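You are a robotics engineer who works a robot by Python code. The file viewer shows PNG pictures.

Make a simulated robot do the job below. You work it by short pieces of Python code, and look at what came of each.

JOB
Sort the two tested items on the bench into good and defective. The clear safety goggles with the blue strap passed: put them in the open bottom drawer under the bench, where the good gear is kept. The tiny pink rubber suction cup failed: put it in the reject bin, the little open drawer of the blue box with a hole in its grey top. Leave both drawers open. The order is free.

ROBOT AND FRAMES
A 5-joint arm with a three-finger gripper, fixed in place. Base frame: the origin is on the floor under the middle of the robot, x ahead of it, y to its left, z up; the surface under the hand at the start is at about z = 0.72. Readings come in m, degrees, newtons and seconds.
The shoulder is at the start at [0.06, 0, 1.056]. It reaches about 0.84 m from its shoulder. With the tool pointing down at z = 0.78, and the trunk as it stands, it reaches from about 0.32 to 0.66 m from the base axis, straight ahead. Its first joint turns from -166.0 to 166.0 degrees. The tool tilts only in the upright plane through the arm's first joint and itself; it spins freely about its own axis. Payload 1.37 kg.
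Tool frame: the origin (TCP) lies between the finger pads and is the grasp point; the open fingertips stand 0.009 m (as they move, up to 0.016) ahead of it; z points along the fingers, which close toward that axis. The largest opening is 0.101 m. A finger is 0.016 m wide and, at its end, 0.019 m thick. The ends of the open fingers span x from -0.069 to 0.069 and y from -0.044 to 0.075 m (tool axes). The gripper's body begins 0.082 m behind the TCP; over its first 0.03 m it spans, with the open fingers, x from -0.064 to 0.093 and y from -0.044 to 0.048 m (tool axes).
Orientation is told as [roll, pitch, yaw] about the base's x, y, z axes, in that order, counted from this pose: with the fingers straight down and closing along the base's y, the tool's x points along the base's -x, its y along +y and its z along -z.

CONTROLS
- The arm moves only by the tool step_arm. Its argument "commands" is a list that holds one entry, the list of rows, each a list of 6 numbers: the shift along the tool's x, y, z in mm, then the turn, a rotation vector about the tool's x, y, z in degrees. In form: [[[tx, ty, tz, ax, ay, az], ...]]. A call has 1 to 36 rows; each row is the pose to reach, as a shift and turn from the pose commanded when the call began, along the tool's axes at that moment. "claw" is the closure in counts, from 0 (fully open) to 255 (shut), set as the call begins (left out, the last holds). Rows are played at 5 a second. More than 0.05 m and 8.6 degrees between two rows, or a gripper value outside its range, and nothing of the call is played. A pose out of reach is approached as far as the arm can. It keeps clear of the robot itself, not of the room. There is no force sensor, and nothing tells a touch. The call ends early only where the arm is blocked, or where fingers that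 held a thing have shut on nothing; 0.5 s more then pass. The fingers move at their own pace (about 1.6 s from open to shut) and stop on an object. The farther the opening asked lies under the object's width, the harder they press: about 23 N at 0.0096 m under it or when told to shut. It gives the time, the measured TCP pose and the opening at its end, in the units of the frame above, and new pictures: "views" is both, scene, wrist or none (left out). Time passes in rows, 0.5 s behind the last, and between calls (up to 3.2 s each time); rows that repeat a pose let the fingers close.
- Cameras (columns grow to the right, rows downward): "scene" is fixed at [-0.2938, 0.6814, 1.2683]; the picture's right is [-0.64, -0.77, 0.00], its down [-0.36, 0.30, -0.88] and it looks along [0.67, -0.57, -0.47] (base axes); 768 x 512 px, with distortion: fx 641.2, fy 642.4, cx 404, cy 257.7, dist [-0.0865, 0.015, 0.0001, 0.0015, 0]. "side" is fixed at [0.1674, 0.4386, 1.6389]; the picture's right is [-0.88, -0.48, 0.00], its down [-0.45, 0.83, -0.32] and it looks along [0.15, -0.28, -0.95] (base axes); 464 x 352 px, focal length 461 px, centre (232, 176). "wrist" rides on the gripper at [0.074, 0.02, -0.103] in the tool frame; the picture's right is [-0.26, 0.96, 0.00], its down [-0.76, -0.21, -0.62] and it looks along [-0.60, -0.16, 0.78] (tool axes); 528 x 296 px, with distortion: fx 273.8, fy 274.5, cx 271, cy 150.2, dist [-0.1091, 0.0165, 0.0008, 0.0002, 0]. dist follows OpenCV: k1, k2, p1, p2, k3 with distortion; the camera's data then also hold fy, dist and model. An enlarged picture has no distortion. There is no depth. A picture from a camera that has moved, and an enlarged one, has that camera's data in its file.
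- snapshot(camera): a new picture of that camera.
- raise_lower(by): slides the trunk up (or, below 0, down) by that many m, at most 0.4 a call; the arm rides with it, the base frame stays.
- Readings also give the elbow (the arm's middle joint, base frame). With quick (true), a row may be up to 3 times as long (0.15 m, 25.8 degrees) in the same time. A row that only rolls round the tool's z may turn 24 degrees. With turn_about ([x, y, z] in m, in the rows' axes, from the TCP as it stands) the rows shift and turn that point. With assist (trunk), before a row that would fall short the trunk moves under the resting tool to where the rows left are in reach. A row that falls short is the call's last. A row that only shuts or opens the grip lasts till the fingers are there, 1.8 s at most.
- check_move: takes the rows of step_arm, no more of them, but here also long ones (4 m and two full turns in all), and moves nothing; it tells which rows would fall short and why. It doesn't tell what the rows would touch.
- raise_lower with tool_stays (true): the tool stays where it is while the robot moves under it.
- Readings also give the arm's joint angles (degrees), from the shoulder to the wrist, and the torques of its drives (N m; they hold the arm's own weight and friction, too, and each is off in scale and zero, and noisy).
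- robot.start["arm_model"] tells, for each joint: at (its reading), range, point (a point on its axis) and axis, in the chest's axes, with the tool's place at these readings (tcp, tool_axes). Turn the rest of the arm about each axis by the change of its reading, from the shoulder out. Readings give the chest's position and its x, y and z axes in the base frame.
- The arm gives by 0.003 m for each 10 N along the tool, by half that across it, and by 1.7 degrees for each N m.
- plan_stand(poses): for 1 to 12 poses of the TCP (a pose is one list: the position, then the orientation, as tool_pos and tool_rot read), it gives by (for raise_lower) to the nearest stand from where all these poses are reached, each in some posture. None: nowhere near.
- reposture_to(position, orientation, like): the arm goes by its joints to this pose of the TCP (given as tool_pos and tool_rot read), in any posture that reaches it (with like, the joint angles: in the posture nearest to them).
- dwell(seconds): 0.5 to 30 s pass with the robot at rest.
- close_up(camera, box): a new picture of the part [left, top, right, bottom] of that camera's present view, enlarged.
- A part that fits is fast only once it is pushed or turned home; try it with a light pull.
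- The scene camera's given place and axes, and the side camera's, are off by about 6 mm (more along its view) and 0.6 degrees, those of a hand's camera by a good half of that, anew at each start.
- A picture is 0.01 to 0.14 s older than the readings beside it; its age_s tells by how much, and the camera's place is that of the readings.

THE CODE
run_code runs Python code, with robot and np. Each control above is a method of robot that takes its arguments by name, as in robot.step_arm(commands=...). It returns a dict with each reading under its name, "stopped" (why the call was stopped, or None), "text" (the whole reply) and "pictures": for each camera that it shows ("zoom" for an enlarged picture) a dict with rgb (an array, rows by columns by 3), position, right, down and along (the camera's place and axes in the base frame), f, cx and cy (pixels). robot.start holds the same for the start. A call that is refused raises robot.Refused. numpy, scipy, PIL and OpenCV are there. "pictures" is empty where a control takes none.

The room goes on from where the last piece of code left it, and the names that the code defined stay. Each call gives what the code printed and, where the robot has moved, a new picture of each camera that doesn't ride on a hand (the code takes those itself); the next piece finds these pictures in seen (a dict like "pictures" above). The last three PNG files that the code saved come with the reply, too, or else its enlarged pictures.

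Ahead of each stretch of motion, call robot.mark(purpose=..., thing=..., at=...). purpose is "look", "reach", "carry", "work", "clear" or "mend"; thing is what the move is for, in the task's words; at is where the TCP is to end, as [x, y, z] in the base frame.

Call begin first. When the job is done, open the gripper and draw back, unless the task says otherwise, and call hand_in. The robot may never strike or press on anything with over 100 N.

Request:
begin()

```text
The code runs in /workdir/runs/start0.
time_s: 0.0
tool_pos: [0.4631, 0.1304, 0.9929]
tool_rot: [-0.1, 0.0, -0.1]
grip_width: 0.0983
joint angles: [-17.8, 26.8, 0.0, 96.1, 0.0, 57.1, 17.8]
joint torques: [-0.48, -10.87, 0.13, -7.06, 0.06, -0.12, 0.02]
elbow: [0.235, 0.0559, 1.3423]
trunk travel left (down, up): [-0.455, 0.135]
chest position: [-0.0009, 0.0008, 1.0557]
chest axes: [[1.0, 0.0004, 0.0], [-0.0004, 1.0, -0.001], [0.0, 0.001, 1.0]]
at 0 s; pictures: scene, side
```

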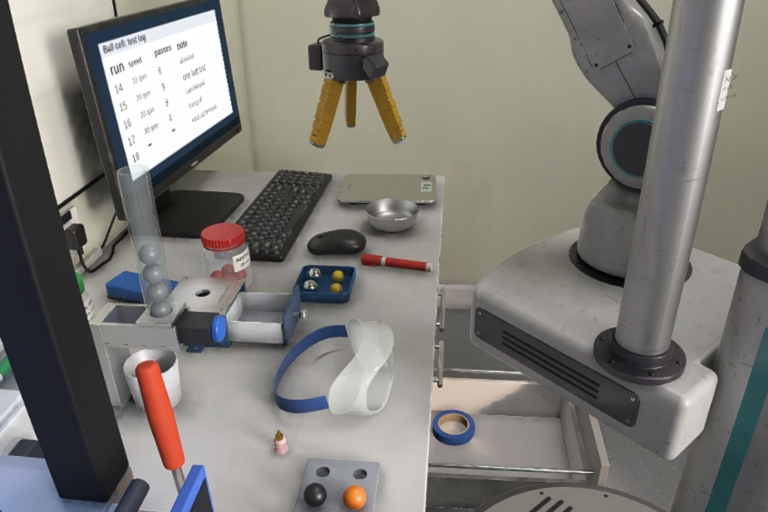

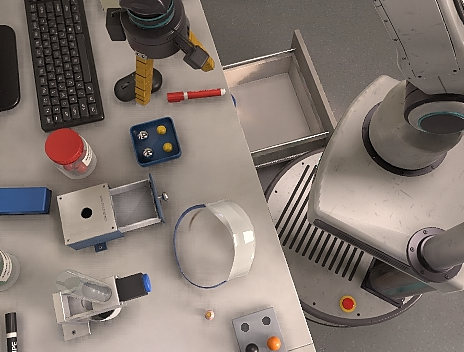

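```python
import json
s=robot.start
for k,v in s.items():
    if k!='pictures': print(k,':',v)
for k,v in s['pictures'].items():
    print(k,{a:(b if a!='rgb' else b.shape) for a,b in v.items()})
from PIL import Image
r=robot.snapshot(camera='wrist'); print(r['text']); w=r['pictures']['wrist']; print({a:(b if a!='rgb' else b.shape) for a,b in w.items()})
Image.fromarray(w['rgb']).resize((1056,592)).save('w.png')
```

```text
stopped : None
text : time_s: 0.0
tool_pos: [0.4631, 0.1304, 0.9929]
tool_rot: [-0.1, 0.0, -0.1]
grip_width: 0.0983
joint angles: [-17.8, 26.8, 0.0, 96.1, 0.0, 57.1, 17.8]
joint torques: [-0.48, -10.87, 0.13, -7.06, 0.06, -0.12, 0.02]
elbow: [0.235, 0.0559, 1.3423]
trunk travel left (down, up): [-0.455, 0.135]
chest position: [-0.0009, 0.0008, 1.0557]
chest axes: [[1.0, 0.0004, 0.0], [-0.0004, 1.0, -0.001], [0.0, 0.001, 1.0]]
time_s : 0.0
tool_pos : [0.4631, 0.1304, 0.9929]
tool_rot : [-0.1, 0.0, -0.1]
grip_width : 0.0983
joint angles : [-17.8, 26.8, 0.0, 96.1, 0.0, 57.1, 17.8]
joint torques : [-0.48, -10.87, 0.13, -7.06, 0.06, -0.12, 0.02]
elbow : [0.235, 0.0559, 1.3423]
trunk travel left (down, up) : [-0.455, 0.135]
chest position : [-0.0009, 0.0008, 1.0557]
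chest axes : [[1.0, 0.0004, 0.0], [-0.0004, 1.0, -0.001], [0.0, 0.001, 1.0]]
arm_model : {'at': [-17.79, 26.81, 0.0, 96.09, 0.0, 57.1, 17.76], 'range': [[-164.0, 164.0], [-84.0, 118.0], [0.0, 0.0], [2.0, 147.0], [0.0, 0.0], [-115.0, 115.0], [-172.0, 172.0]], 'point': [[0.06, -0.0009, -0.1563], [0.06, -0.0011, 0.0001], [0.1036, 0.0128, 0.0905], [0.2348, 0.0547, 0.2858], [0.3203, 0.0821, 0.2695], [0.4634, 0.1281, 0.1723], [0.4634, 0.1282, 0.1023]], 'axis': [[0.0, 0.001, -1.0], [-0.3055, 0.9522, 0.001], [0.0, 0.0, 0.0], [-0.3055, 0.9522, 0.001], [0.0, 0.0, 0.0], [-0.3055, 0.9522, 0.001], [0.0, 0.001, -1.0]], 'slides': [False, False, False, False, False, False, False], 'tcp': [0.4634, 0.1284, -0.0626], 'tool_axes': [[-1.0, -0.0004, 0.0], [-0.0004, 1.0, 0.0011], [0.0, 0.001, -1.0]]}
scene {'position': array([-0.2938,  0.6814,  1.2683]), 'right': array([-0.6436, -0.7653,  0.    ]), 'down': array([-0.3614,  0.3039, -0.8815]), 'along': array([ 0.6746, -0.5674, -0.4722]), 'f': 641.2, 'cx': 404.0, 'cy': 257.7, 'fy': 642.4, 'dist': array([-0.0865,  0.015 ,  0.0001,  0.0015,  0.    ]), 'model': 'radial', 'age_s': 0.053, 'rgb': (512, 768, 3)}
wrist {'position': array([0.3904, 0.1513, 1.0951]), 'right': array([ 2.644e-01,  9.644e-01, -4.000e-04]), 'down': array([ 0.7558, -0.2069,  0.6213]), 'along': array([ 0.5991, -0.1646, -0.7836]), 'f': 273.8, 'cx': 271.0, 'cy': 150.2, 'fy': 274.5, 'dist': array([-0.1091,  0.0165,  0.0008,  0.0002,  0.    ]), 'model': 'radial', 'age_s': 0.028, 'rgb': (296, 528, 3)}
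side {'position': array([0.1674, 0.4386, 1.6389]), 'right': array([-0.8772, -0.4801,  0.    ]), 'down': array([-0.4548,  0.831 , -0.3202]), 'along': array([ 0.1537, -0.2809, -0.9474]), 'f': 461.4, 'cx': 232.0, 'cy': 176.0, 'age_s': 0.082, 'rgb': (352, 464, 3)}
taken
{'position': array([0.3904, 0.1513, 1.0951]), 'right': array([ 2.644e-01,  9.644e-01, -4.000e-04]), 'down': array([ 0.7558, -0.2069,  0.6213]), 'along': array([ 0.5991, -0.1646, -0.7836]), 'f': 273.8, 'cx': 271.0, 'cy': 150.2, 'fy': 274.5, 'dist': array([-0.1091,  0.0165,  0.0008,  0.0002,  0.    ]), 'model': 'radial', 'age_s': 0.028, 'rgb': (296, 528, 3)}
at 0 s; pictures: w.png
```

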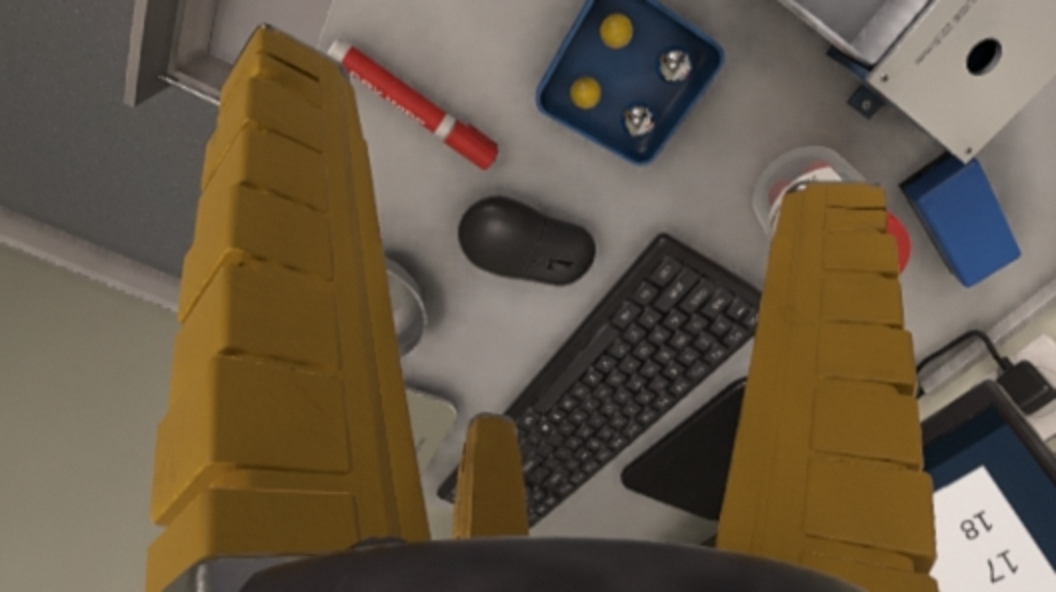

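```python
Z={}
def zoom(cam,box,name):
    r=robot.close_up(camera=cam,box=box); p=r['pictures']['zoom']; Z[name]=p
    Image.fromarray(p['rgb']).save(name+'.png')
    print(name,{a:(np.round(b,4).tolist() if a not in('rgb','model') else np.shape(b)) for a,b in p.items()})
    return p
zoom('scene',[250,300,430,480],'s_gog')
zoom('side',[160,185,280,335],'t_gog')
zoom('scene',[410,330,650,512],'s_dr')
```

```text
s_gog {'position': [-0.2938, 0.6814, 1.2683], 'right': [-0.6436, -0.7653, 0.0], 'down': [-0.3614, 0.3039, -0.8815], 'along': [0.6746, -0.5674, -0.4722], 'f': 1791.4, 'cx': 566.2, 'cy': -118.0, 'age_s': 0.053, 'rgb': (512, 768, 3)}
t_gog {'position': [0.1674, 0.4386, 1.6389], 'right': [-0.8772, -0.4801, 0.0], 'down': [-0.4548, 0.831, -0.3202], 'along': [0.1537, -0.2809, -0.9474], 'f': 1082.7, 'cx': 260.2, 'cy': -21.1, 'age_s': 0.082, 'rgb': (352, 464, 3)}
s_dr {'position': [-0.2938, 0.6814, 1.2683], 'right': [-0.6436, -0.7653, 0.0], 'down': [-0.3614, 0.3039, -0.8815], 'along': [0.6746, -0.5674, -0.4722], 'f': 1745.4, 'cx': 33.0, 'cy': -196.7, 'age_s': 0.053, 'rgb': (512, 768, 3)}
at 0 s; pictures: s_gog.png, t_gog.png, s_dr.png
```

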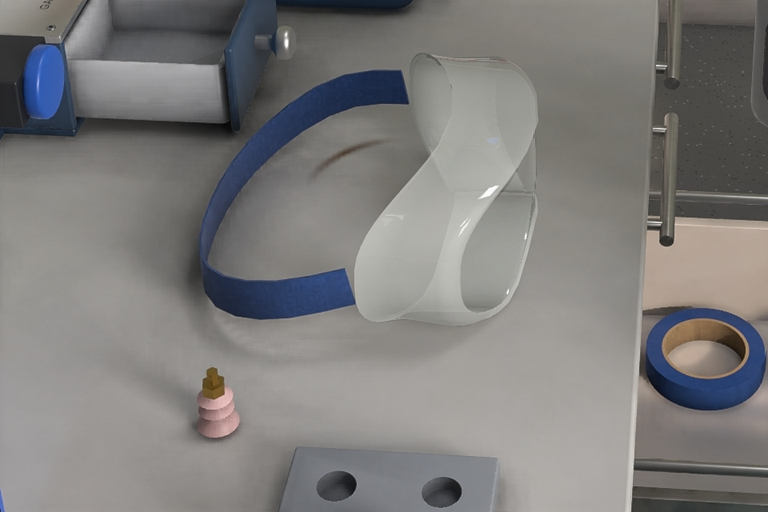

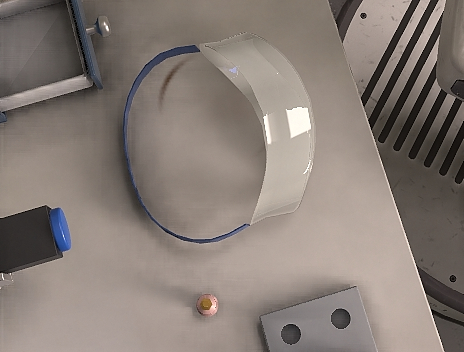

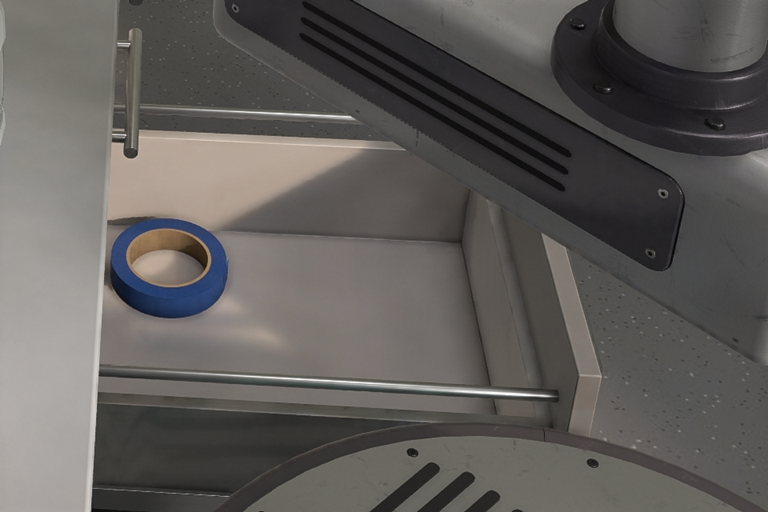

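```python
zoom('side',[210,20,360,180],'t_dr')
zoom('side',[50,160,190,265],'t_bin')
zoom('scene',[160,255,320,362],'s_bin')
```

```text
t_dr {'position': [0.1674, 0.4386, 1.6389], 'right': [-0.8772, -0.4801, 0.0], 'down': [-0.4548, 0.831, -0.3202], 'along': [0.1537, -0.2809, -0.9474], 'f': 1015.0, 'cx': 115.4, 'cy': 343.2, 'age_s': 0.082, 'rgb': (352, 464, 3)}
t_bin {'position': [0.1674, 0.4386, 1.6389], 'right': [-0.8772, -0.4801, 0.0], 'down': [-0.4548, 0.831, -0.3202], 'along': [0.1537, -0.2809, -0.9474], 'f': 1529.1, 'cx': 603.2, 'cy': 55.0, 'age_s': 0.082, 'rgb': (352, 464, 3)}
s_bin {'position': [-0.2938, 0.6814, 1.2683], 'right': [-0.6436, -0.7653, 0.0], 'down': [-0.3614, 0.3039, -0.8815], 'along': [0.6746, -0.5674, -0.4722], 'f': 3003.6, 'cx': 1162.4, 'cy': 14.7, 'age_s': 0.053, 'rgb': (512, 768, 3)}
at 0 s; pictures: t_dr.png, t_bin.png, s_bin.png
```

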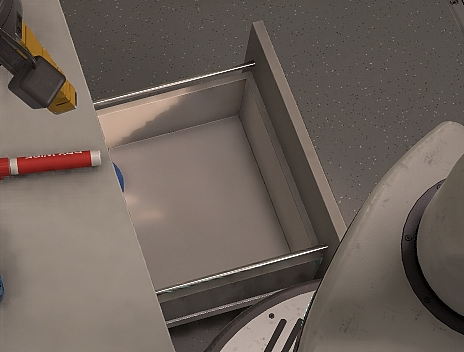

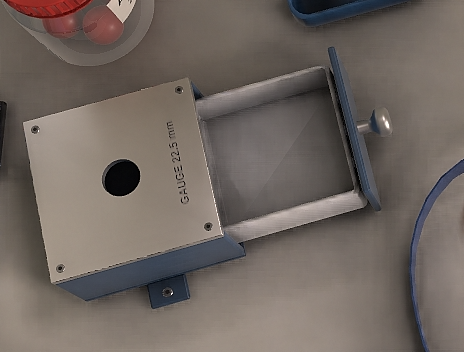

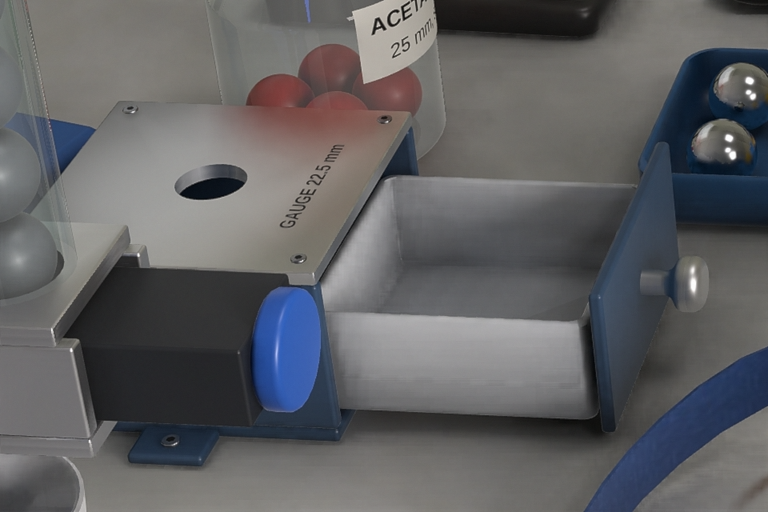

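```python
zoom('scene',[240,410,330,470],'s_cup')
zoom('side',[180,290,240,335],'t_cup')
zoom('scene',[265,310,415,425],'s_gog2')
```

```text
s_cup {'position': [-0.2938, 0.6814, 1.2683], 'right': [-0.6436, -0.7653, 0.0], 'down': [-0.3614, 0.3039, -0.8815], 'along': [0.6746, -0.5674, -0.4722], 'f': 5261.4, 'cx': 1374.1, 'cy': -1255.1, 'age_s': 0.053, 'rgb': (512, 768, 3)}
t_cup {'position': [0.1674, 0.4386, 1.6389], 'right': [-0.8772, -0.4801, 0.0], 'down': [-0.4548, 0.831, -0.3202], 'along': [0.1537, -0.2809, -0.9474], 'f': 3568.0, 'cx': 402.1, 'cy': -879.6, 'age_s': 0.082, 'rgb': (352, 464, 3)}
s_gog2 {'position': [-0.2938, 0.6814, 1.2683], 'right': [-0.6436, -0.7653, 0.0], 'down': [-0.3614, 0.3039, -0.8815], 'along': [0.6746, -0.5674, -0.4722], 'f': 2816.2, 'cx': 668.5, 'cy': -229.4, 'age_s': 0.053, 'rgb': (512, 768, 3)}
at 0 s; pictures: s_cup.png, t_cup.png, s_gog2.png
```

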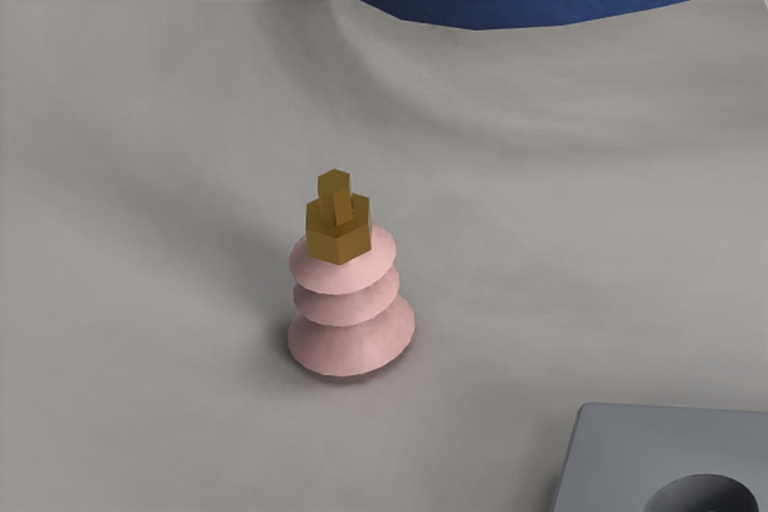

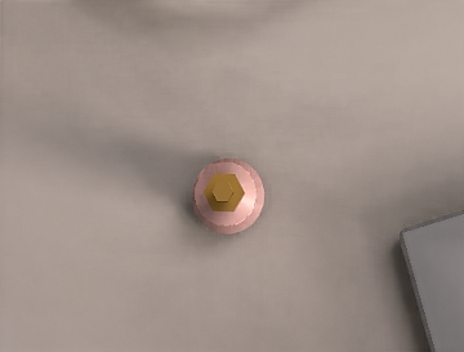

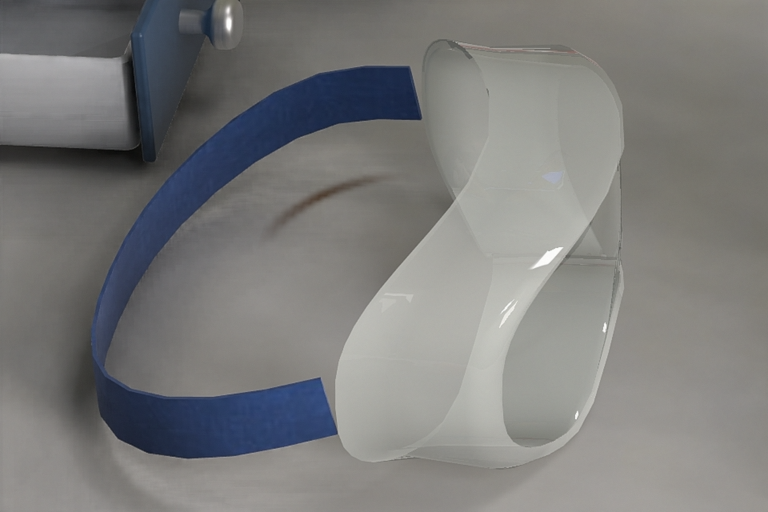

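```python
import cv2
from scipy.spatial.transform import Rotation as Rot
def ray(p,u,v):
    fy=p.get('fy',p['f'])
    if 'dist' in p and p['dist'] is not None:
        K=np.array([[p['f'],0,p['cx']],[0,fy,p['cy']],[0,0,1]])
        x,y=cv2.undistortPoints(np.array([[[u,v]]],float),K,np.array(p['dist'],float))[0,0]
    else: x,y=(u-p['cx'])/p['f'],(v-p['cy'])/fy
    d=x*np.array(p['right'])+y*np.array(p['down'])+np.array(p['along'])
    return np.array(p['position'],float),d/np.linalg.norm(d)
def proj(p,X):
    X=np.atleast_2d(X)-p['position']; fy=p.get('fy',p['f'])
    c=np.stack([X@p['right'],X@p['down'],X@p['along']],1)
    K=np.array([[p['f'],0,p['cx']],[0,fy,p['cy']],[0,0,1]])
    d=np.array(p['dist'],float) if p.get('dist') is not None else np.zeros(5)
    return cv2.projectPoints(c,np.zeros(3),np.zeros(3),K,d)[0][:,0]
def onz(p,u,v,z):
    o,d=ray(p,u,v); return o+d*(z-o[2])/d[2]
def tri(*obs):
    A=np.zeros((3,3));b=np.zeros(3);R=[ray(*o) for o in obs]
    for o,d in R:
        M=np.eye(3)-np.outer(d,d);A+=M;b+=M@o
    X=np.linalg.solve(A,b)
    return np.round(X,4),[round(float(np.linalg.norm(np.cross(X-o,d))),4) for o,d in R]
np.set_printoptions(suppress=True,precision=4,linewidth=160)
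S=robot.start['pictures']['scene'];T=robot.start['pictures']['side'];W0=w
print('cup top',tri((Z['s_cup'],334,177),(Z['t_cup'],222,191)))
print('cup base',tri((Z['s_cup'],351.5,331),(Z['t_cup'],228.5,197)))
print('screw1',tri((Z['s_bin'],130,108),(Z['t_bin'],35,129)), tri((Z['s_bin'],130,108),(Z['t_bin'],35,129),(W0,968/2,151/2)))
print('screw2',tri((Z['s_bin'],385,119),(Z['t_bin'],179,90)), tri((Z['s_bin'],385,119),(Z['t_bin'],179,90),(W0,884/2,78/2)))
print('screw3',tri((Z['s_bin'],298,258),(Z['t_bin'],208,226)))
print('hole',tri((Z['s_bin'],211,181),(Z['t_bin'],121,177)),tri((Z['s_bin'],211,181),(Z['t_bin'],121,177),(W0,984/2,56/2)))
print('foot screw',tri((Z['s_bin'],170,440),(Z['t_bin'],168,292)))
print('bin front top far',tri((Z['s_bin'],663,144),(Z['t_bin'],332,48)))
print('bin front top near',tri((Z['s_bin'],595,294),(Z['t_bin'],369,188)))
print('knob',tri((Z['s_bin'],690,284),(Z['t_bin'],383,122)))
print('strap end far top',tri((Z['s_gog2'],410,67),(Z['t_gog'],196,45)))
print('strap end near top',tri((Z['s_gog2'],320,378),(Z['t_gog'],249,223)))
print('rail near end',tri((Z['s_dr'],557,396),(Z['t_dr'],327,247)))
print('drawer floor far corner',tri((Z['s_dr'],462,242),(Z['t_dr'],238,115)))
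print('marker end',tri((S,431,267),(T,225,92)),tri((S,431,267),(T,225,92),(W0,333/2,48/2)))
```

```text
cup top (array([0.2212, 0.4346, 0.7458]), [0.0025, 0.0025])
cup base (array([0.2208, 0.4349, 0.7173]), [0.0026, 0.0026])
screw1 (array([0.5804, 0.386 , 0.7734]), [0.0038, 0.0038]) (array([0.5845, 0.3855, 0.7726]), [0.003, 0.0057, 0.0046])
screw2 (array([0.5194, 0.3253, 0.7737]), [0.0037, 0.0037]) (array([0.5237, 0.3244, 0.7718]), [0.0028, 0.0056, 0.004])
screw3 (array([0.4585, 0.3856, 0.7747]), [0.0034, 0.0034])
hole (array([0.5194, 0.3857, 0.7736]), [0.0036, 0.0036]) (array([0.5229, 0.3854, 0.7727]), [0.0027, 0.0054, 0.0039])
foot screw (array([0.4767, 0.4275, 0.7167]), [0.0035, 0.0035])
bin front top far (array([0.4561, 0.2585, 0.7677]), [0.0042, 0.0042])
bin front top near (array([0.391 , 0.3221, 0.7692]), [0.0044, 0.0044])
knob (array([0.4112, 0.2789, 0.7443]), [0.0039, 0.0039])
strap end far top (array([0.3312, 0.2587, 0.7594]), [0.004, 0.004])
strap end near top (array([0.2213, 0.3662, 0.762 ]), [0.0043, 0.0043])
rail near end (array([ 0.1923, -0.2694,  0.2172]), [0.0054, 0.0054])
drawer floor far corner (array([ 0.4397, -0.4991,  0.0685]), [0.0059, 0.0059])
marker end (array([0.4277, 0.0055, 0.7224]), [0.0055, 0.0055]) (array([ 0.4336, -0.0016,  0.7165]), [0.0065, 0.0069, 0.0048])
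at 0 s; pictures: none, as the robot has not moved
```

```python
U=np.array([1,-1,0])/2**.5; V=np.array([1,1,0])/2**.5
uv=lambda X:np.round([X@U,X@V,X[2]],4)
for px in [(201,0),(224,70),(262,190),(316,350)]: print('edge side',uv(onz(T,*px,0.717)))
for px in [(445,178),(438,300),(427,510)]: print('edge scene',uv(onz(S,*px,0.717)))
zoom('scene',[520,380,640,500],'a')
zoom('side',[270,20,350,80],'b')
zoom('side',[280,100,360,160],'c')
```

```text
edge side [0.56   0.2867 0.717 ]
edge side [0.3579 0.2867 0.717 ]
edge side [0.0601 0.2895 0.717 ]
edge side [-0.2666  0.2867  0.717 ]
edge scene [0.7427 0.3    0.717 ]
edge scene [0.196  0.2952 0.717 ]
edge scene [-0.2246  0.2899  0.717 ]
a {'position': [-0.2938, 0.6814, 1.2683], 'right': [-0.6436, -0.7653, 0.0], 'down': [-0.3614, 0.3039, -0.8815], 'along': [0.6746, -0.5674, -0.4722], 'f': 2632.6, 'cx': -350.5, 'cy': -504.0, 'age_s': 0.053, 'rgb': (512, 768, 3)}
b {'position': [0.1674, 0.4386, 1.6389], 'right': [-0.8772, -0.4801, 0.0], 'down': [-0.4548, 0.831, -0.3202], 'along': [0.1537, -0.2809, -0.9474], 'f': 2676.0, 'cx': -220.4, 'cy': 906.8, 'age_s': 0.082, 'rgb': (352, 464, 3)}
c {'position': [0.1674, 0.4386, 1.6389], 'right': [-0.8772, -0.4801, 0.0], 'down': [-0.4548, 0.831, -0.3202], 'along': [0.1537, -0.2809, -0.9474], 'f': 2676.0, 'cx': -278.4, 'cy': 442.8, 'age_s': 0.082, 'rgb': (352, 464, 3)}
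at 0 s; pictures: a.png, b.png, c.png
```

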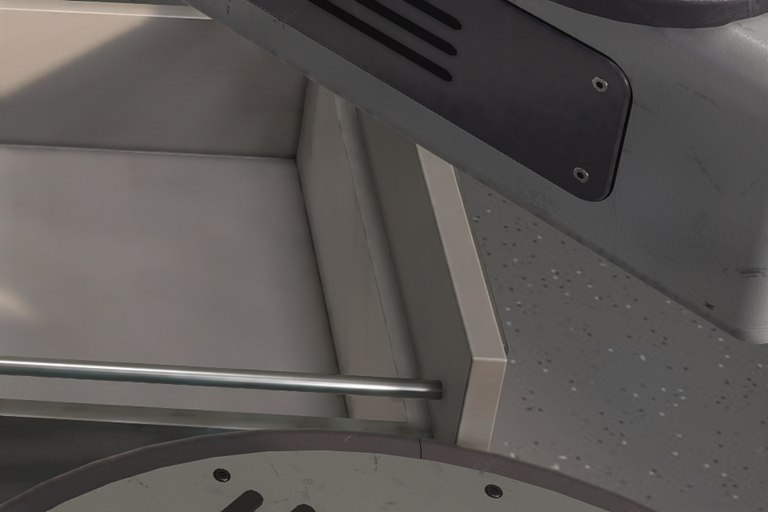

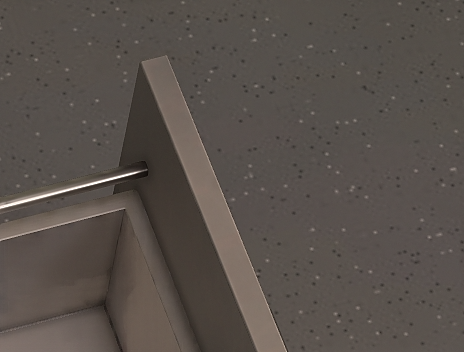

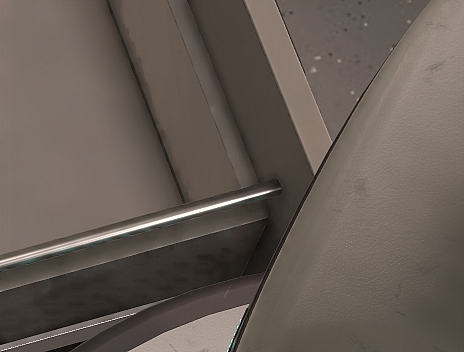

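```python
X,e=tri((Z['a'],296,158),(Z['b'],104,304));print('floor far corner',X,uv(X),e)
X,e=tri((Z['a'],440,390),(Z['c'],279,185));print('rail near end',X,uv(X),e)
print('rail far end',uv(onz(Z['b'],146,169,X[2])))
print('rail near other', uv(onz(Z['t_dr'],158,292,X[2])), uv(onz(Z['s_dr'],100,371,X[2])))
print('rail far other', uv(onz(Z['t_dr'],96,105,X[2])), uv(onz(Z['s_dr'],145,108,X[2])),uv(onz(Z['s_dr'],350,120,X[2])))
for z in (0.22,0.26,0.28,0.3,0.32):
    print(z,'front top far',uv(onz(Z['b'],141,62,z)),uv(onz(Z['b'],166,55,z)),'near',uv(onz(Z['a'],473,357,z)),uv(onz(Z['a'],506,360,z)))
for z in (0.13,0.15,0.17,0.19): print(z,'wall top', uv(onz(Z['b'],125,209,z)),uv(onz(Z['s_dr'],145,140,z)),uv(onz(Z['s_dr'],400,150,z)))
print('tape',uv(onz(Z['s_dr'],169,257,0.095)),uv(onz(Z['s_dr'],228,260,0.095)),uv(onz(Z['t_dr'],123,180,0.095)))
print('handles', )
for z in (0.6,0.62,0.64,0.66): print(z,uv(onz(Z['s_gog'],675,85,z)))
for z in (0.4,0.45,0.5): print(z,uv(onz(Z['s_gog'],666,240,z)),uv(onz(Z['s_gog'],672,115,z)))
print('chest corner', tri((S,478,289),(T,385,77)))
print(robot.plan_stand(poses=[[0.42,-0.28,0.11,0,0,0]]))
print(robot.plan_stand(poses=[[0.42,-0.28,0.11,0,0,0],[0.42,-0.28,0.5,0,0,0]]))
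print(robot.plan_stand(poses=[[0.24,0.28,0.75,0,0,0]]))
print(robot.plan_stand(poses=[[0.24,0.28,0.90,0,0,0]]))
```

```text
floor far corner [ 0.44   -0.5001  0.0678] [ 0.6648 -0.0425  0.0678] [0.0066, 0.0066]
rail near end [ 0.1939 -0.2734  0.2133] [ 0.3304 -0.0562  0.2133] [0.0057, 0.0057]
rail far end [ 0.6703 -0.0605  0.2133]
rail near other [0.3308 0.2086 0.2133] [0.3232 0.3079 0.2133]
rail far other [0.668  0.2095 0.2133] [0.6612 0.2821 0.2133] [0.6597 0.0863 0.2133]
0.22 front top far [ 0.7411 -0.0804  0.22  ] [ 0.7416 -0.0971  0.22  ] near [ 0.346  -0.0693  0.22  ] [ 0.3454 -0.0861  0.22  ]
0.26 front top far [ 0.7148 -0.0661  0.26  ] [ 0.7153 -0.0823  0.26  ] near [ 0.3065 -0.0562  0.26  ] [ 0.3059 -0.0724  0.26  ]
0.28 front top far [ 0.7017 -0.0589  0.28  ] [ 0.7021 -0.0749  0.28  ] near [ 0.2868 -0.0497  0.28  ] [ 0.2862 -0.0655  0.28  ]
0.3 front top far [ 0.6885 -0.0517  0.3   ] [ 0.689  -0.0675  0.3   ] near [ 0.267  -0.0431  0.3   ] [ 0.2664 -0.0586  0.3   ]
0.32 front top far [ 0.6754 -0.0445  0.32  ] [ 0.6758 -0.0601  0.32  ] near [ 0.2472 -0.0366  0.32  ] [ 0.2467 -0.0518  0.32  ]
0.13 wall top [ 0.6958 -0.0661  0.13  ] [0.7159 0.2812 0.13  ] [0.7223 0.0248 0.13  ]
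0.15 wall top [ 0.684  -0.0596  0.15  ] [0.6912 0.2811 0.15  ] [0.6975 0.0292 0.15  ]
0.17 wall top [ 0.6722 -0.053   0.17  ] [0.6665 0.281  0.17  ] [0.6727 0.0336 0.17  ]
0.19 wall top [ 0.6605 -0.0464  0.19  ] [0.6418 0.2808 0.19  ] [0.6479 0.0379 0.19  ]
tape [0.5863 0.2533 0.095 ] [0.5871 0.1971 0.095 ] [0.5861 0.1874 0.095 ]
handles
0.6 [0.2802 0.2866 0.6   ]
0.62 [0.2512 0.2862 0.62  ]
0.64 [0.2221 0.2858 0.64  ]
0.66 [0.1931 0.2854 0.66  ]
0.4 [0.3671 0.2904 0.4   ] [0.5268 0.2913 0.4   ]
0.45 [0.3062 0.2894 0.45  ] [0.4568 0.2904 0.45  ]
0.5 [0.2454 0.2885 0.5   ] [0.3867 0.2894 0.5   ]
chest corner (array([0.1757, 0.0351, 0.8806]), [0.1136, 0.1136])
{'stopped': None, 'text': 'by: -0.4', 'by': -0.4, 'pictures': {}}
{'stopped': None, 'text': 'by: -0.4', 'by': -0.4, 'pictures': {}}
{'stopped': None, 'text': 'by: 0.0', 'by': 0.0, 'pictures': {}}
{'stopped': None, 'text': 'by: 0.0', 'by': 0.0, 'pictures': {}}
at 0 s; pictures: scene, side
```

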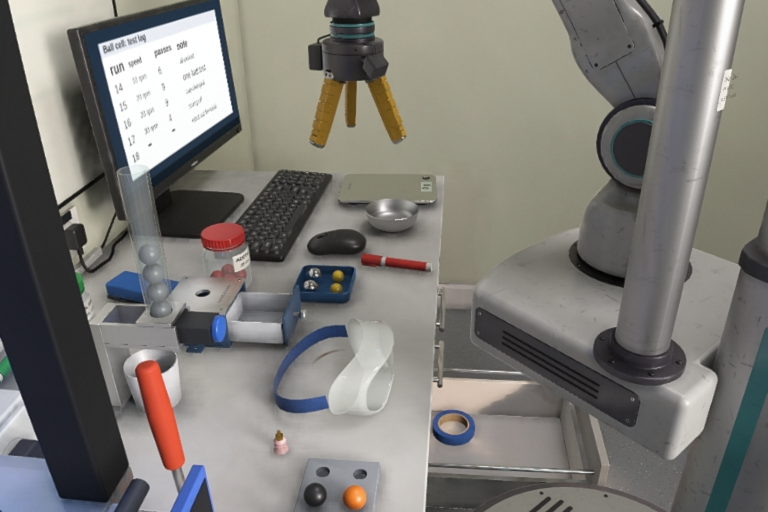

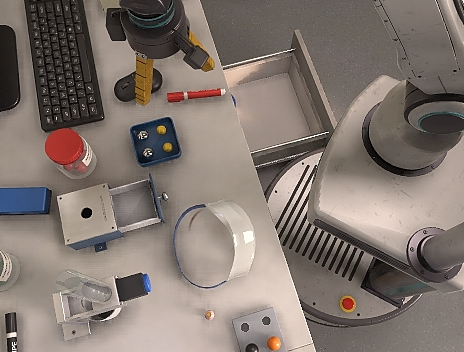

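```python
zoom('scene',[270,0,450,160],'g_s')
zoom('side',[100,0,230,115],'g_t')
zoom('wrist',[0,0,528,296],'g_w')
print(proj(Z['g_s'],[[0.4631,0.1304,0.9929],[0.4631,0.1304,0.9929+0.082],[0.4631,0.1304,0.9929+0.15]]))
print(proj(Z['g_t'],[[0.4631,0.1304,0.9929],[0.4631,0.1304,0.9929+0.082],[0.4631,0.1304,0.9929+0.15]]))
```

```text
g_s {'position': [-0.2938, 0.6814, 1.2683], 'right': [-0.6436, -0.7653, 0.0], 'down': [-0.3614, 0.3039, -0.8815], 'along': [0.6746, -0.5674, -0.4722], 'f': 1997.0, 'cx': 524.5, 'cy': 816.2, 'age_s': 0.053, 'rgb': (512, 768, 3)}
g_t {'position': [0.1674, 0.4386, 1.6389], 'right': [-0.8772, -0.4801, 0.0], 'down': [-0.4548, 0.831, -0.3202], 'along': [0.1537, -0.2809, -0.9474], 'f': 1412.2, 'cx': 437.1, 'cy': 538.7, 'age_s': 0.082, 'rgb': (352, 464, 3)}
g_w {'position': [0.3904, 0.1513, 1.0951], 'right': [0.2644, 0.9644, -0.0004], 'down': [0.7558, -0.2069, 0.6213], 'along': [0.5991, -0.1646, -0.7836], 'f': 236.5, 'cx': 272.6, 'cy': 151.0, 'age_s': 0.028, 'rgb': (296, 528, 3)}
[[387.3694 400.9414]
 [381.5636 225.5268]
 [376.3626  68.3853]]
[[225.6215 189.9421]
 [200.9664  93.6374]
 [175.6937  -5.0796]]
at 0 s; pictures: g_s.png, g_t.png, g_w.png
```

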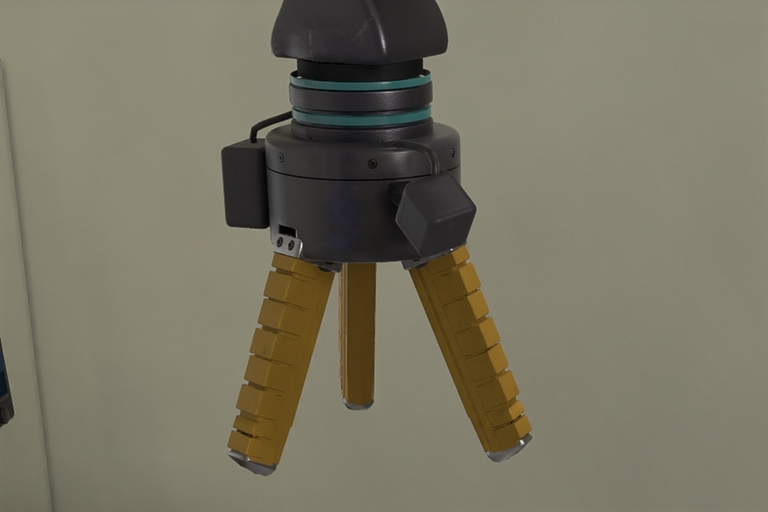

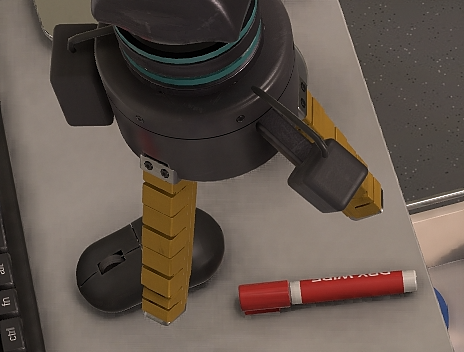

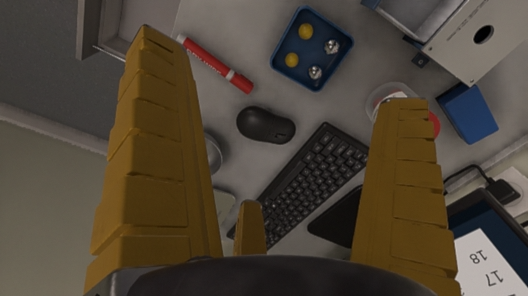

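```python
from scipy.interpolate import CubicSpline, PchipInterpolator
R0=np.diag([-1.,1,-1])
def Rof(rpy): return Rot.from_euler('xyz',rpy,degrees=True).as_matrix()@R0
cmd={'p':np.array(robot.start['tool_pos']),'yaw':0.0}
def path(wps,step=0.04,astep=7.0,nmin=3,blend=0.04):
    # waypoints [x,y,z,yaw]; rounded corners, eased timing
    P=np.array([[*cmd['p'],cmd['yaw']]]+[list(x) for x in wps],float)
    pts=[P[0]]
    for i in range(1,len(P)-1):
        a,b,c=P[i-1],P[i],P[i+1]
        la,lc=np.linalg.norm((b-a)[:3]),np.linalg.norm((c-b)[:3])
        p0=b+(a-b)*min(blend/la,0.5);p2=b+(c-b)*min(blend/lc,0.5)
        for t in np.linspace(0,1,12): pts.append((1-t)**2*p0+2*t*(1-t)*b+t*t*p2)
    pts.append(P[-1]);pts=np.array(pts)
    d=np.diff(pts,axis=0);ds=np.maximum(np.linalg.norm(d[:,:3],axis=1)/step,abs(d[:,3])/astep)+1e-9
    s=np.r_[0,np.cumsum(ds)];L=s[-1]
    n=max(nmin,int(np.ceil(L+2)))
    wv=np.minimum(1,np.minimum(np.arange(1,n+1),np.arange(n,0,-1))/3.)
    q=np.cumsum(wv)/wv.sum()*L
    return np.stack([np.interp(q,s,pts[:,k]) for k in range(4)],1)
def rows_of(Q):
    Rc=Rof([0,0,cmd['yaw']])
    return [[*map(float,(Rc.T@(q[:3]-cmd['p']))*1000),0.,0.,float(-(q[3]-cmd['yaw']))] for q in Q]
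LOG=[]
def go(wps,claw=None,views='none',check=False,assist=None,**k):
    Q=path(wps,**k);rows=rows_of(Q)
    if check:
        print(len(rows),robot.check_move(commands=[rows])['text']);return
    kw={}
    if claw is not None: kw['claw']=claw
    if assist: kw['assist']=assist
    r=robot.step_arm(commands=[rows],views=views,**kw)
    cmd['p']=Q[-1,:3].copy();cmd['yaw']=Q[-1,3]
    print(r['text']);print('stopped',r['stopped'],'cmd',cmd);LOG.append(r);return r
print('mast',tri((S,640,355),(T,432,262)))
print('tube top',tri((S,133,172),(T,68,282)))
wp=[[0.24,0.41,0.87,42],[0.221,0.435,0.805,45]]
c=robot.check_move(commands=[rows_of(path(wp))]);print(c)
```

```text
mast (array([-0.0623,  0.1921,  0.8985]), [0.0011, 0.0011])
tube top (array([0.3843, 0.4895, 1.0287]), [0.0029, 0.0029])
{'stopped': None, 'text': 'every row is in reach', 'every row is in reach': '', 'pictures': {}}
at 0 s; pictures: scene, side
```

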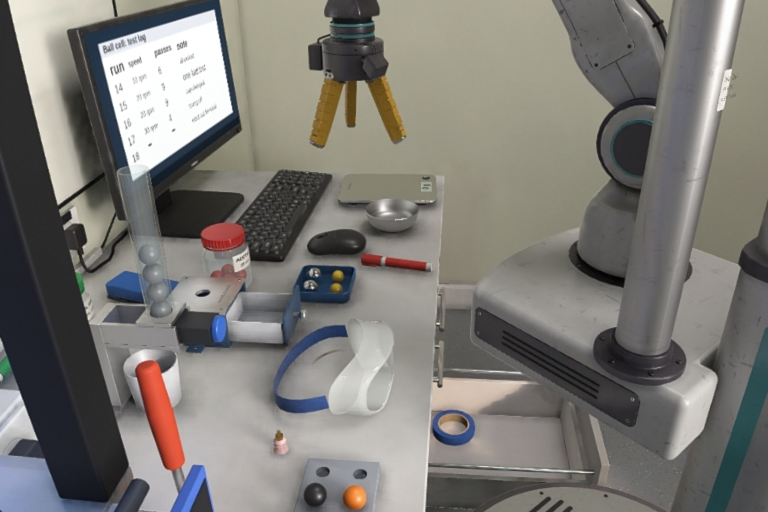

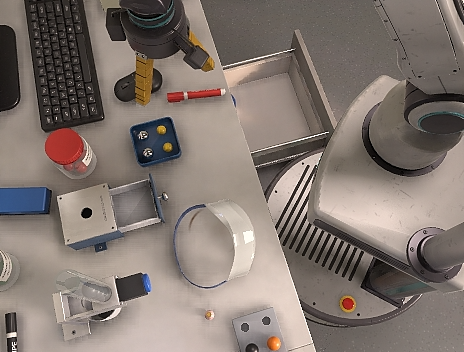

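```python
robot.mark(purpose='reach',thing='tiny pink rubber suction cup',at=[0.222,0.435,0.738])
r=go([[0.226,0.43,0.875,43],[0.222,0.435,0.805,45]],claw=140,views='wrist')
W1=r['pictures']['wrist']
Image.fromarray(W1['rgb']).resize((1056,592),Image.LANCZOS).save('w.png')
zoom('scene',[170,220,390,470],'g_s1')
zoom('side',[110,240,260,352],'g_t1')
```

```text
time_s: 3.8
tool_pos: [0.2211, 0.435, 0.8046]
tool_rot: [-0.1, 0.1, 44.9]
grip_width: 0.0453
joint angles: [-69.4, 51.3, 0.0, 94.5, 0.0, 34.3, 24.6]
joint torques: [0.27, -14.29, 0.2, -4.83, 0.05, -0.19, 0.0]
elbow: [0.1583, 0.2663, 1.2385]
joints allow a turn about the tool's z of: [140.0, -190.0]
trunk travel left (down, up): [-0.455, 0.135]
chest position: [-0.0002, 0.0034, 1.0555]
chest axes: [[1.0, 0.0, 0.0006], [0.0, 1.0, -0.002], [-0.0006, 0.002, 1.0]]
stopped None cmd {'p': array([0.222, 0.435, 0.805]), 'yaw': np.float64(45.0)}
g_s1 {'position': [-0.2938, 0.6814, 1.2683], 'right': [-0.6436, -0.7653, 0.0], 'down': [-0.3614, 0.3039, -0.8815], 'along': [0.6746, -0.5674, -0.4722], 'f': 1288.1, 'cx': 638.5, 'cy': 76.6, 'age_s': 0.063, 'rgb': (512, 768, 3)}
g_t1 {'position': [0.1674, 0.4386, 1.6389], 'right': [-0.8772, -0.4801, 0.0], 'down': [-0.4548, 0.831, -0.3202], 'along': [0.1537, -0.2809, -0.9474], 'f': 1427.2, 'cx': 377.4, 'cy': -192.4, 'age_s': 0.092, 'rgb': (352, 464, 3)}
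at 4 s; pictures: scene, side, w.png, g_s1.png, g_t1.png
```

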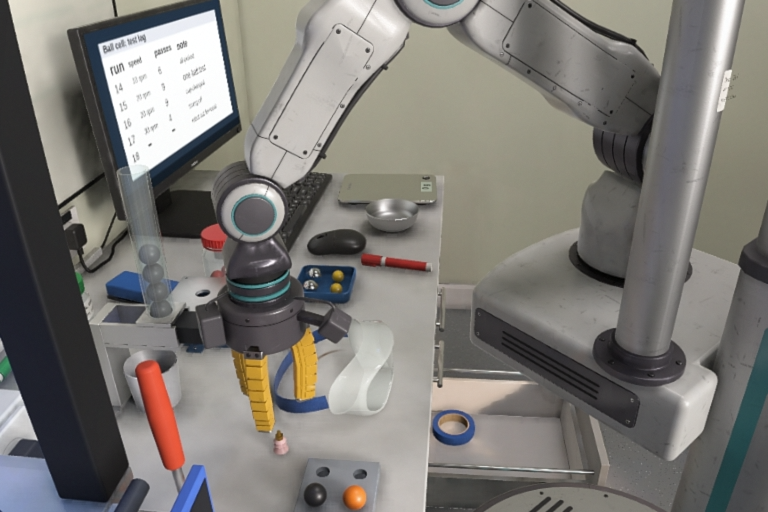

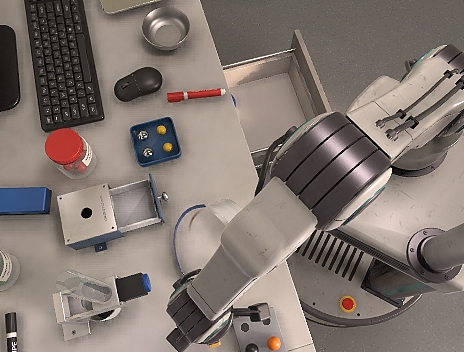

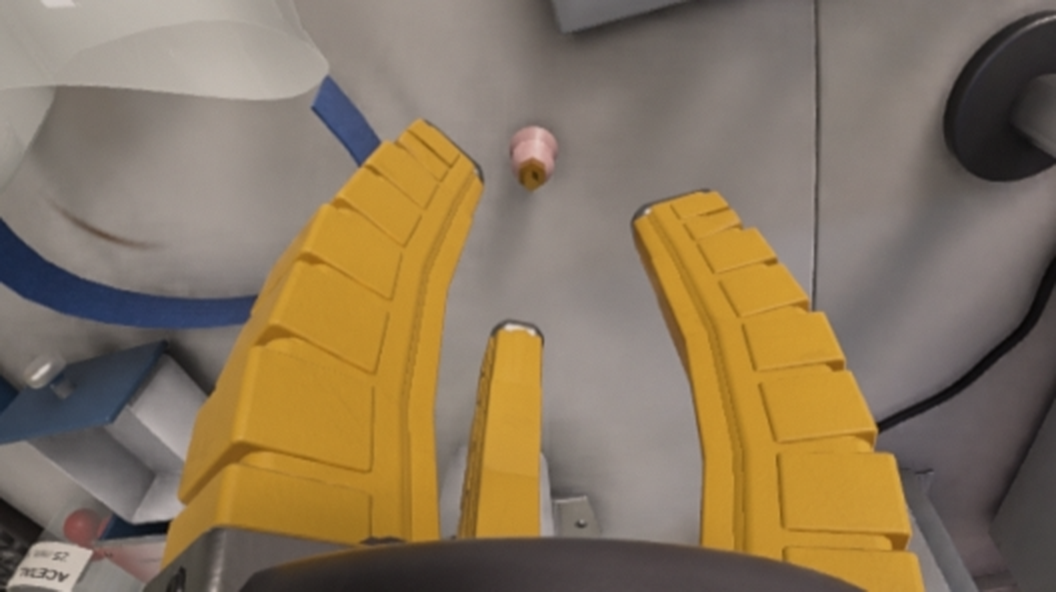

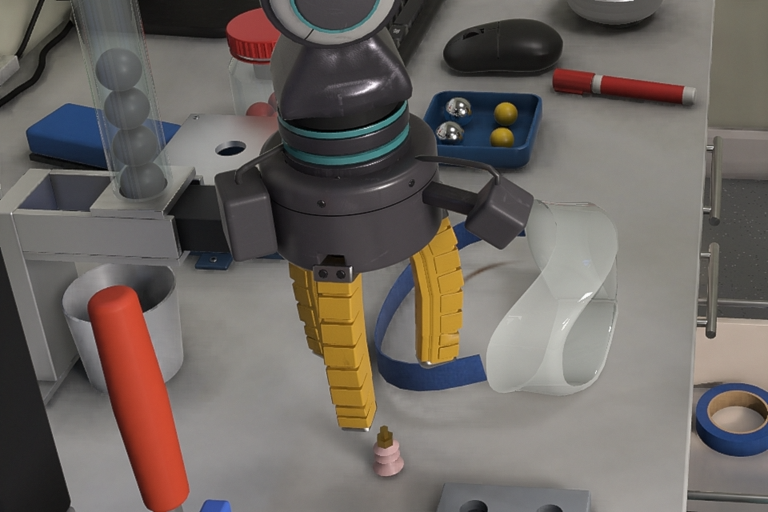

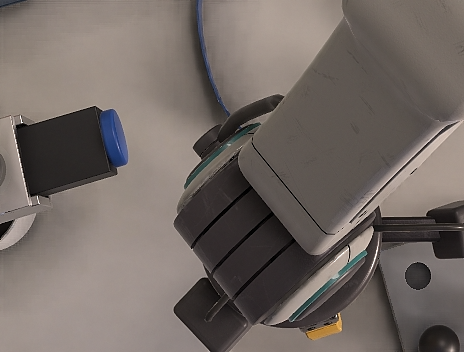

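```python
zoom('wrist',[170,45,400,180],'w1_cup')
zoom('scene',[190,250,370,370],'s1_body')
zoom('scene',[215,370,350,460],'s1_tips')
tcp1=np.array(r['tool_pos'])
print(proj(Z['w1_cup'],[tcp1,tcp1-[0,0,0.015],tcp1-[0,0,0.059],tcp1-[0,0,0.087]]))
print(proj(Z['s1_body'],[tcp1+[0,0,0.082],tcp1+[0,0,0.13],tcp1+[0,0,0.15]]))
print(proj(Z['s1_tips'],[tcp1,tcp1-[0,0,0.015],tcp1-[0,0,0.059],tcp1-[0,0,0.087]]))
```

```text
w1_cup {'position': [0.1557, 0.3973, 0.9087], 'right': [-0.4934, 0.8698, -0.0019], 'down': [0.6822, 0.3884, 0.6195], 'along': [0.5396, 0.3043, -0.785], 'f': 578.9, 'cx': 232.0, 'cy': 231.7, 'age_s': 0.038, 'rgb': (296, 528, 3)}
s1_body {'position': [-0.2938, 0.6814, 1.2683], 'right': [-0.6436, -0.7653, 0.0], 'down': [-0.3614, 0.3039, -0.8815], 'along': [0.6746, -0.5674, -0.4722], 'f': 2691.0, 'cx': 910.9, 'cy': 33.8, 'age_s': 0.063, 'rgb': (512, 768, 3)}
s1_tips {'position': [-0.2938, 0.6814, 1.2683], 'right': [-0.6436, -0.7653, 0.0], 'down': [-0.3614, 0.3039, -0.8815], 'along': [0.6746, -0.5674, -0.4722], 'f': 3531.1, 'cx': 1063.3, 'cy': -619.5, 'age_s': 0.063, 'rgb': (512, 768, 3)}
[[235.2481 208.1287]
 [235.0931 171.7531]
 [234.7588  93.3238]
 [234.6071  57.7498]]
[[335.0396 338.233 ]
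 [314.7952 172.3324]
 [305.9337  99.7133]]
[[349.0983 119.5353]
 [356.1912 177.6611]
 [376.2074 341.6917]
 [388.3655 441.3252]]
at 4 s; pictures: w1_cup.png, s1_body.png, s1_tips.png
```

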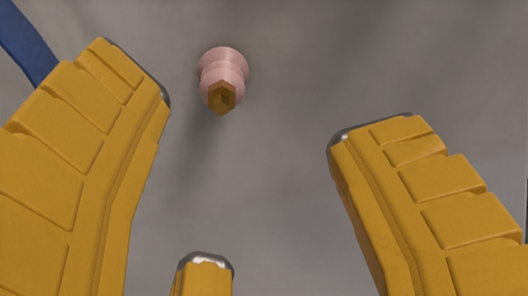

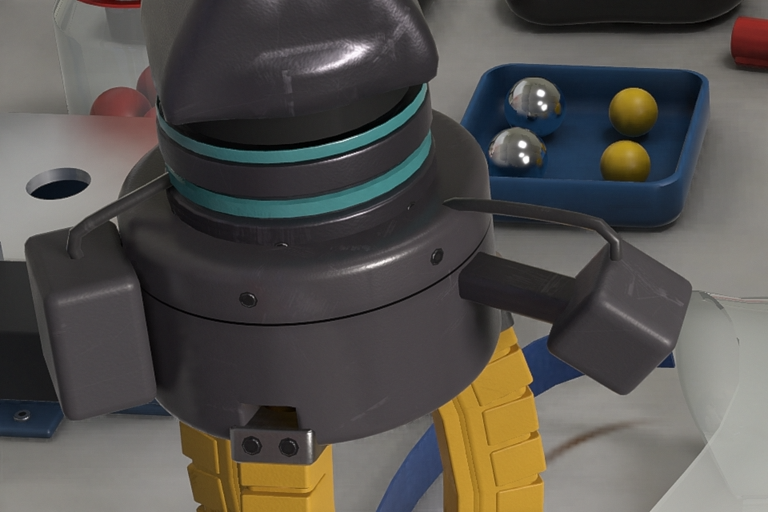

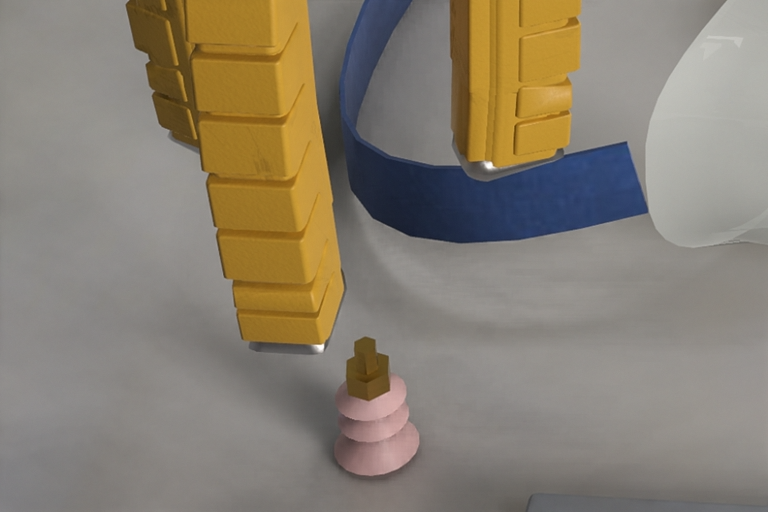

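```python
zoom('wrist',[0,0,220,124],'w1_gog')
zoom('wrist',[0,160,160,280],'w1_bin')
zoom('wrist',[240,60,300,100],'w1_cup2')
```

```text
w1_gog {'position': [0.1557, 0.3973, 0.9087], 'right': [-0.4934, 0.8698, -0.0019], 'down': [0.6822, 0.3884, 0.6195], 'along': [0.5396, 0.3043, -0.785], 'f': 545.9, 'cx': 629.6, 'cy': 348.6, 'age_s': 0.038, 'rgb': (296, 528, 3)}
w1_bin {'position': [0.1557, 0.3973, 0.9087], 'right': [-0.4934, 0.8698, -0.0019], 'down': [0.6822, 0.3884, 0.6195], 'along': [0.5396, 0.3043, -0.785], 'f': 584.6, 'cx': 675.0, 'cy': -21.3, 'age_s': 0.038, 'rgb': (296, 528, 3)}
w1_cup2 {'position': [0.1557, 0.3973, 0.9087], 'right': [-0.4934, 0.8698, -0.0019], 'down': [0.6822, 0.3884, 0.6195], 'along': [0.5396, 0.3043, -0.785], 'f': 1979.4, 'cx': 271.2, 'cy': 659.9, 'age_s': 0.038, 'rgb': (296, 528, 3)}
at 4 s; pictures: w1_gog.png, w1_bin.png, w1_cup2.png
```

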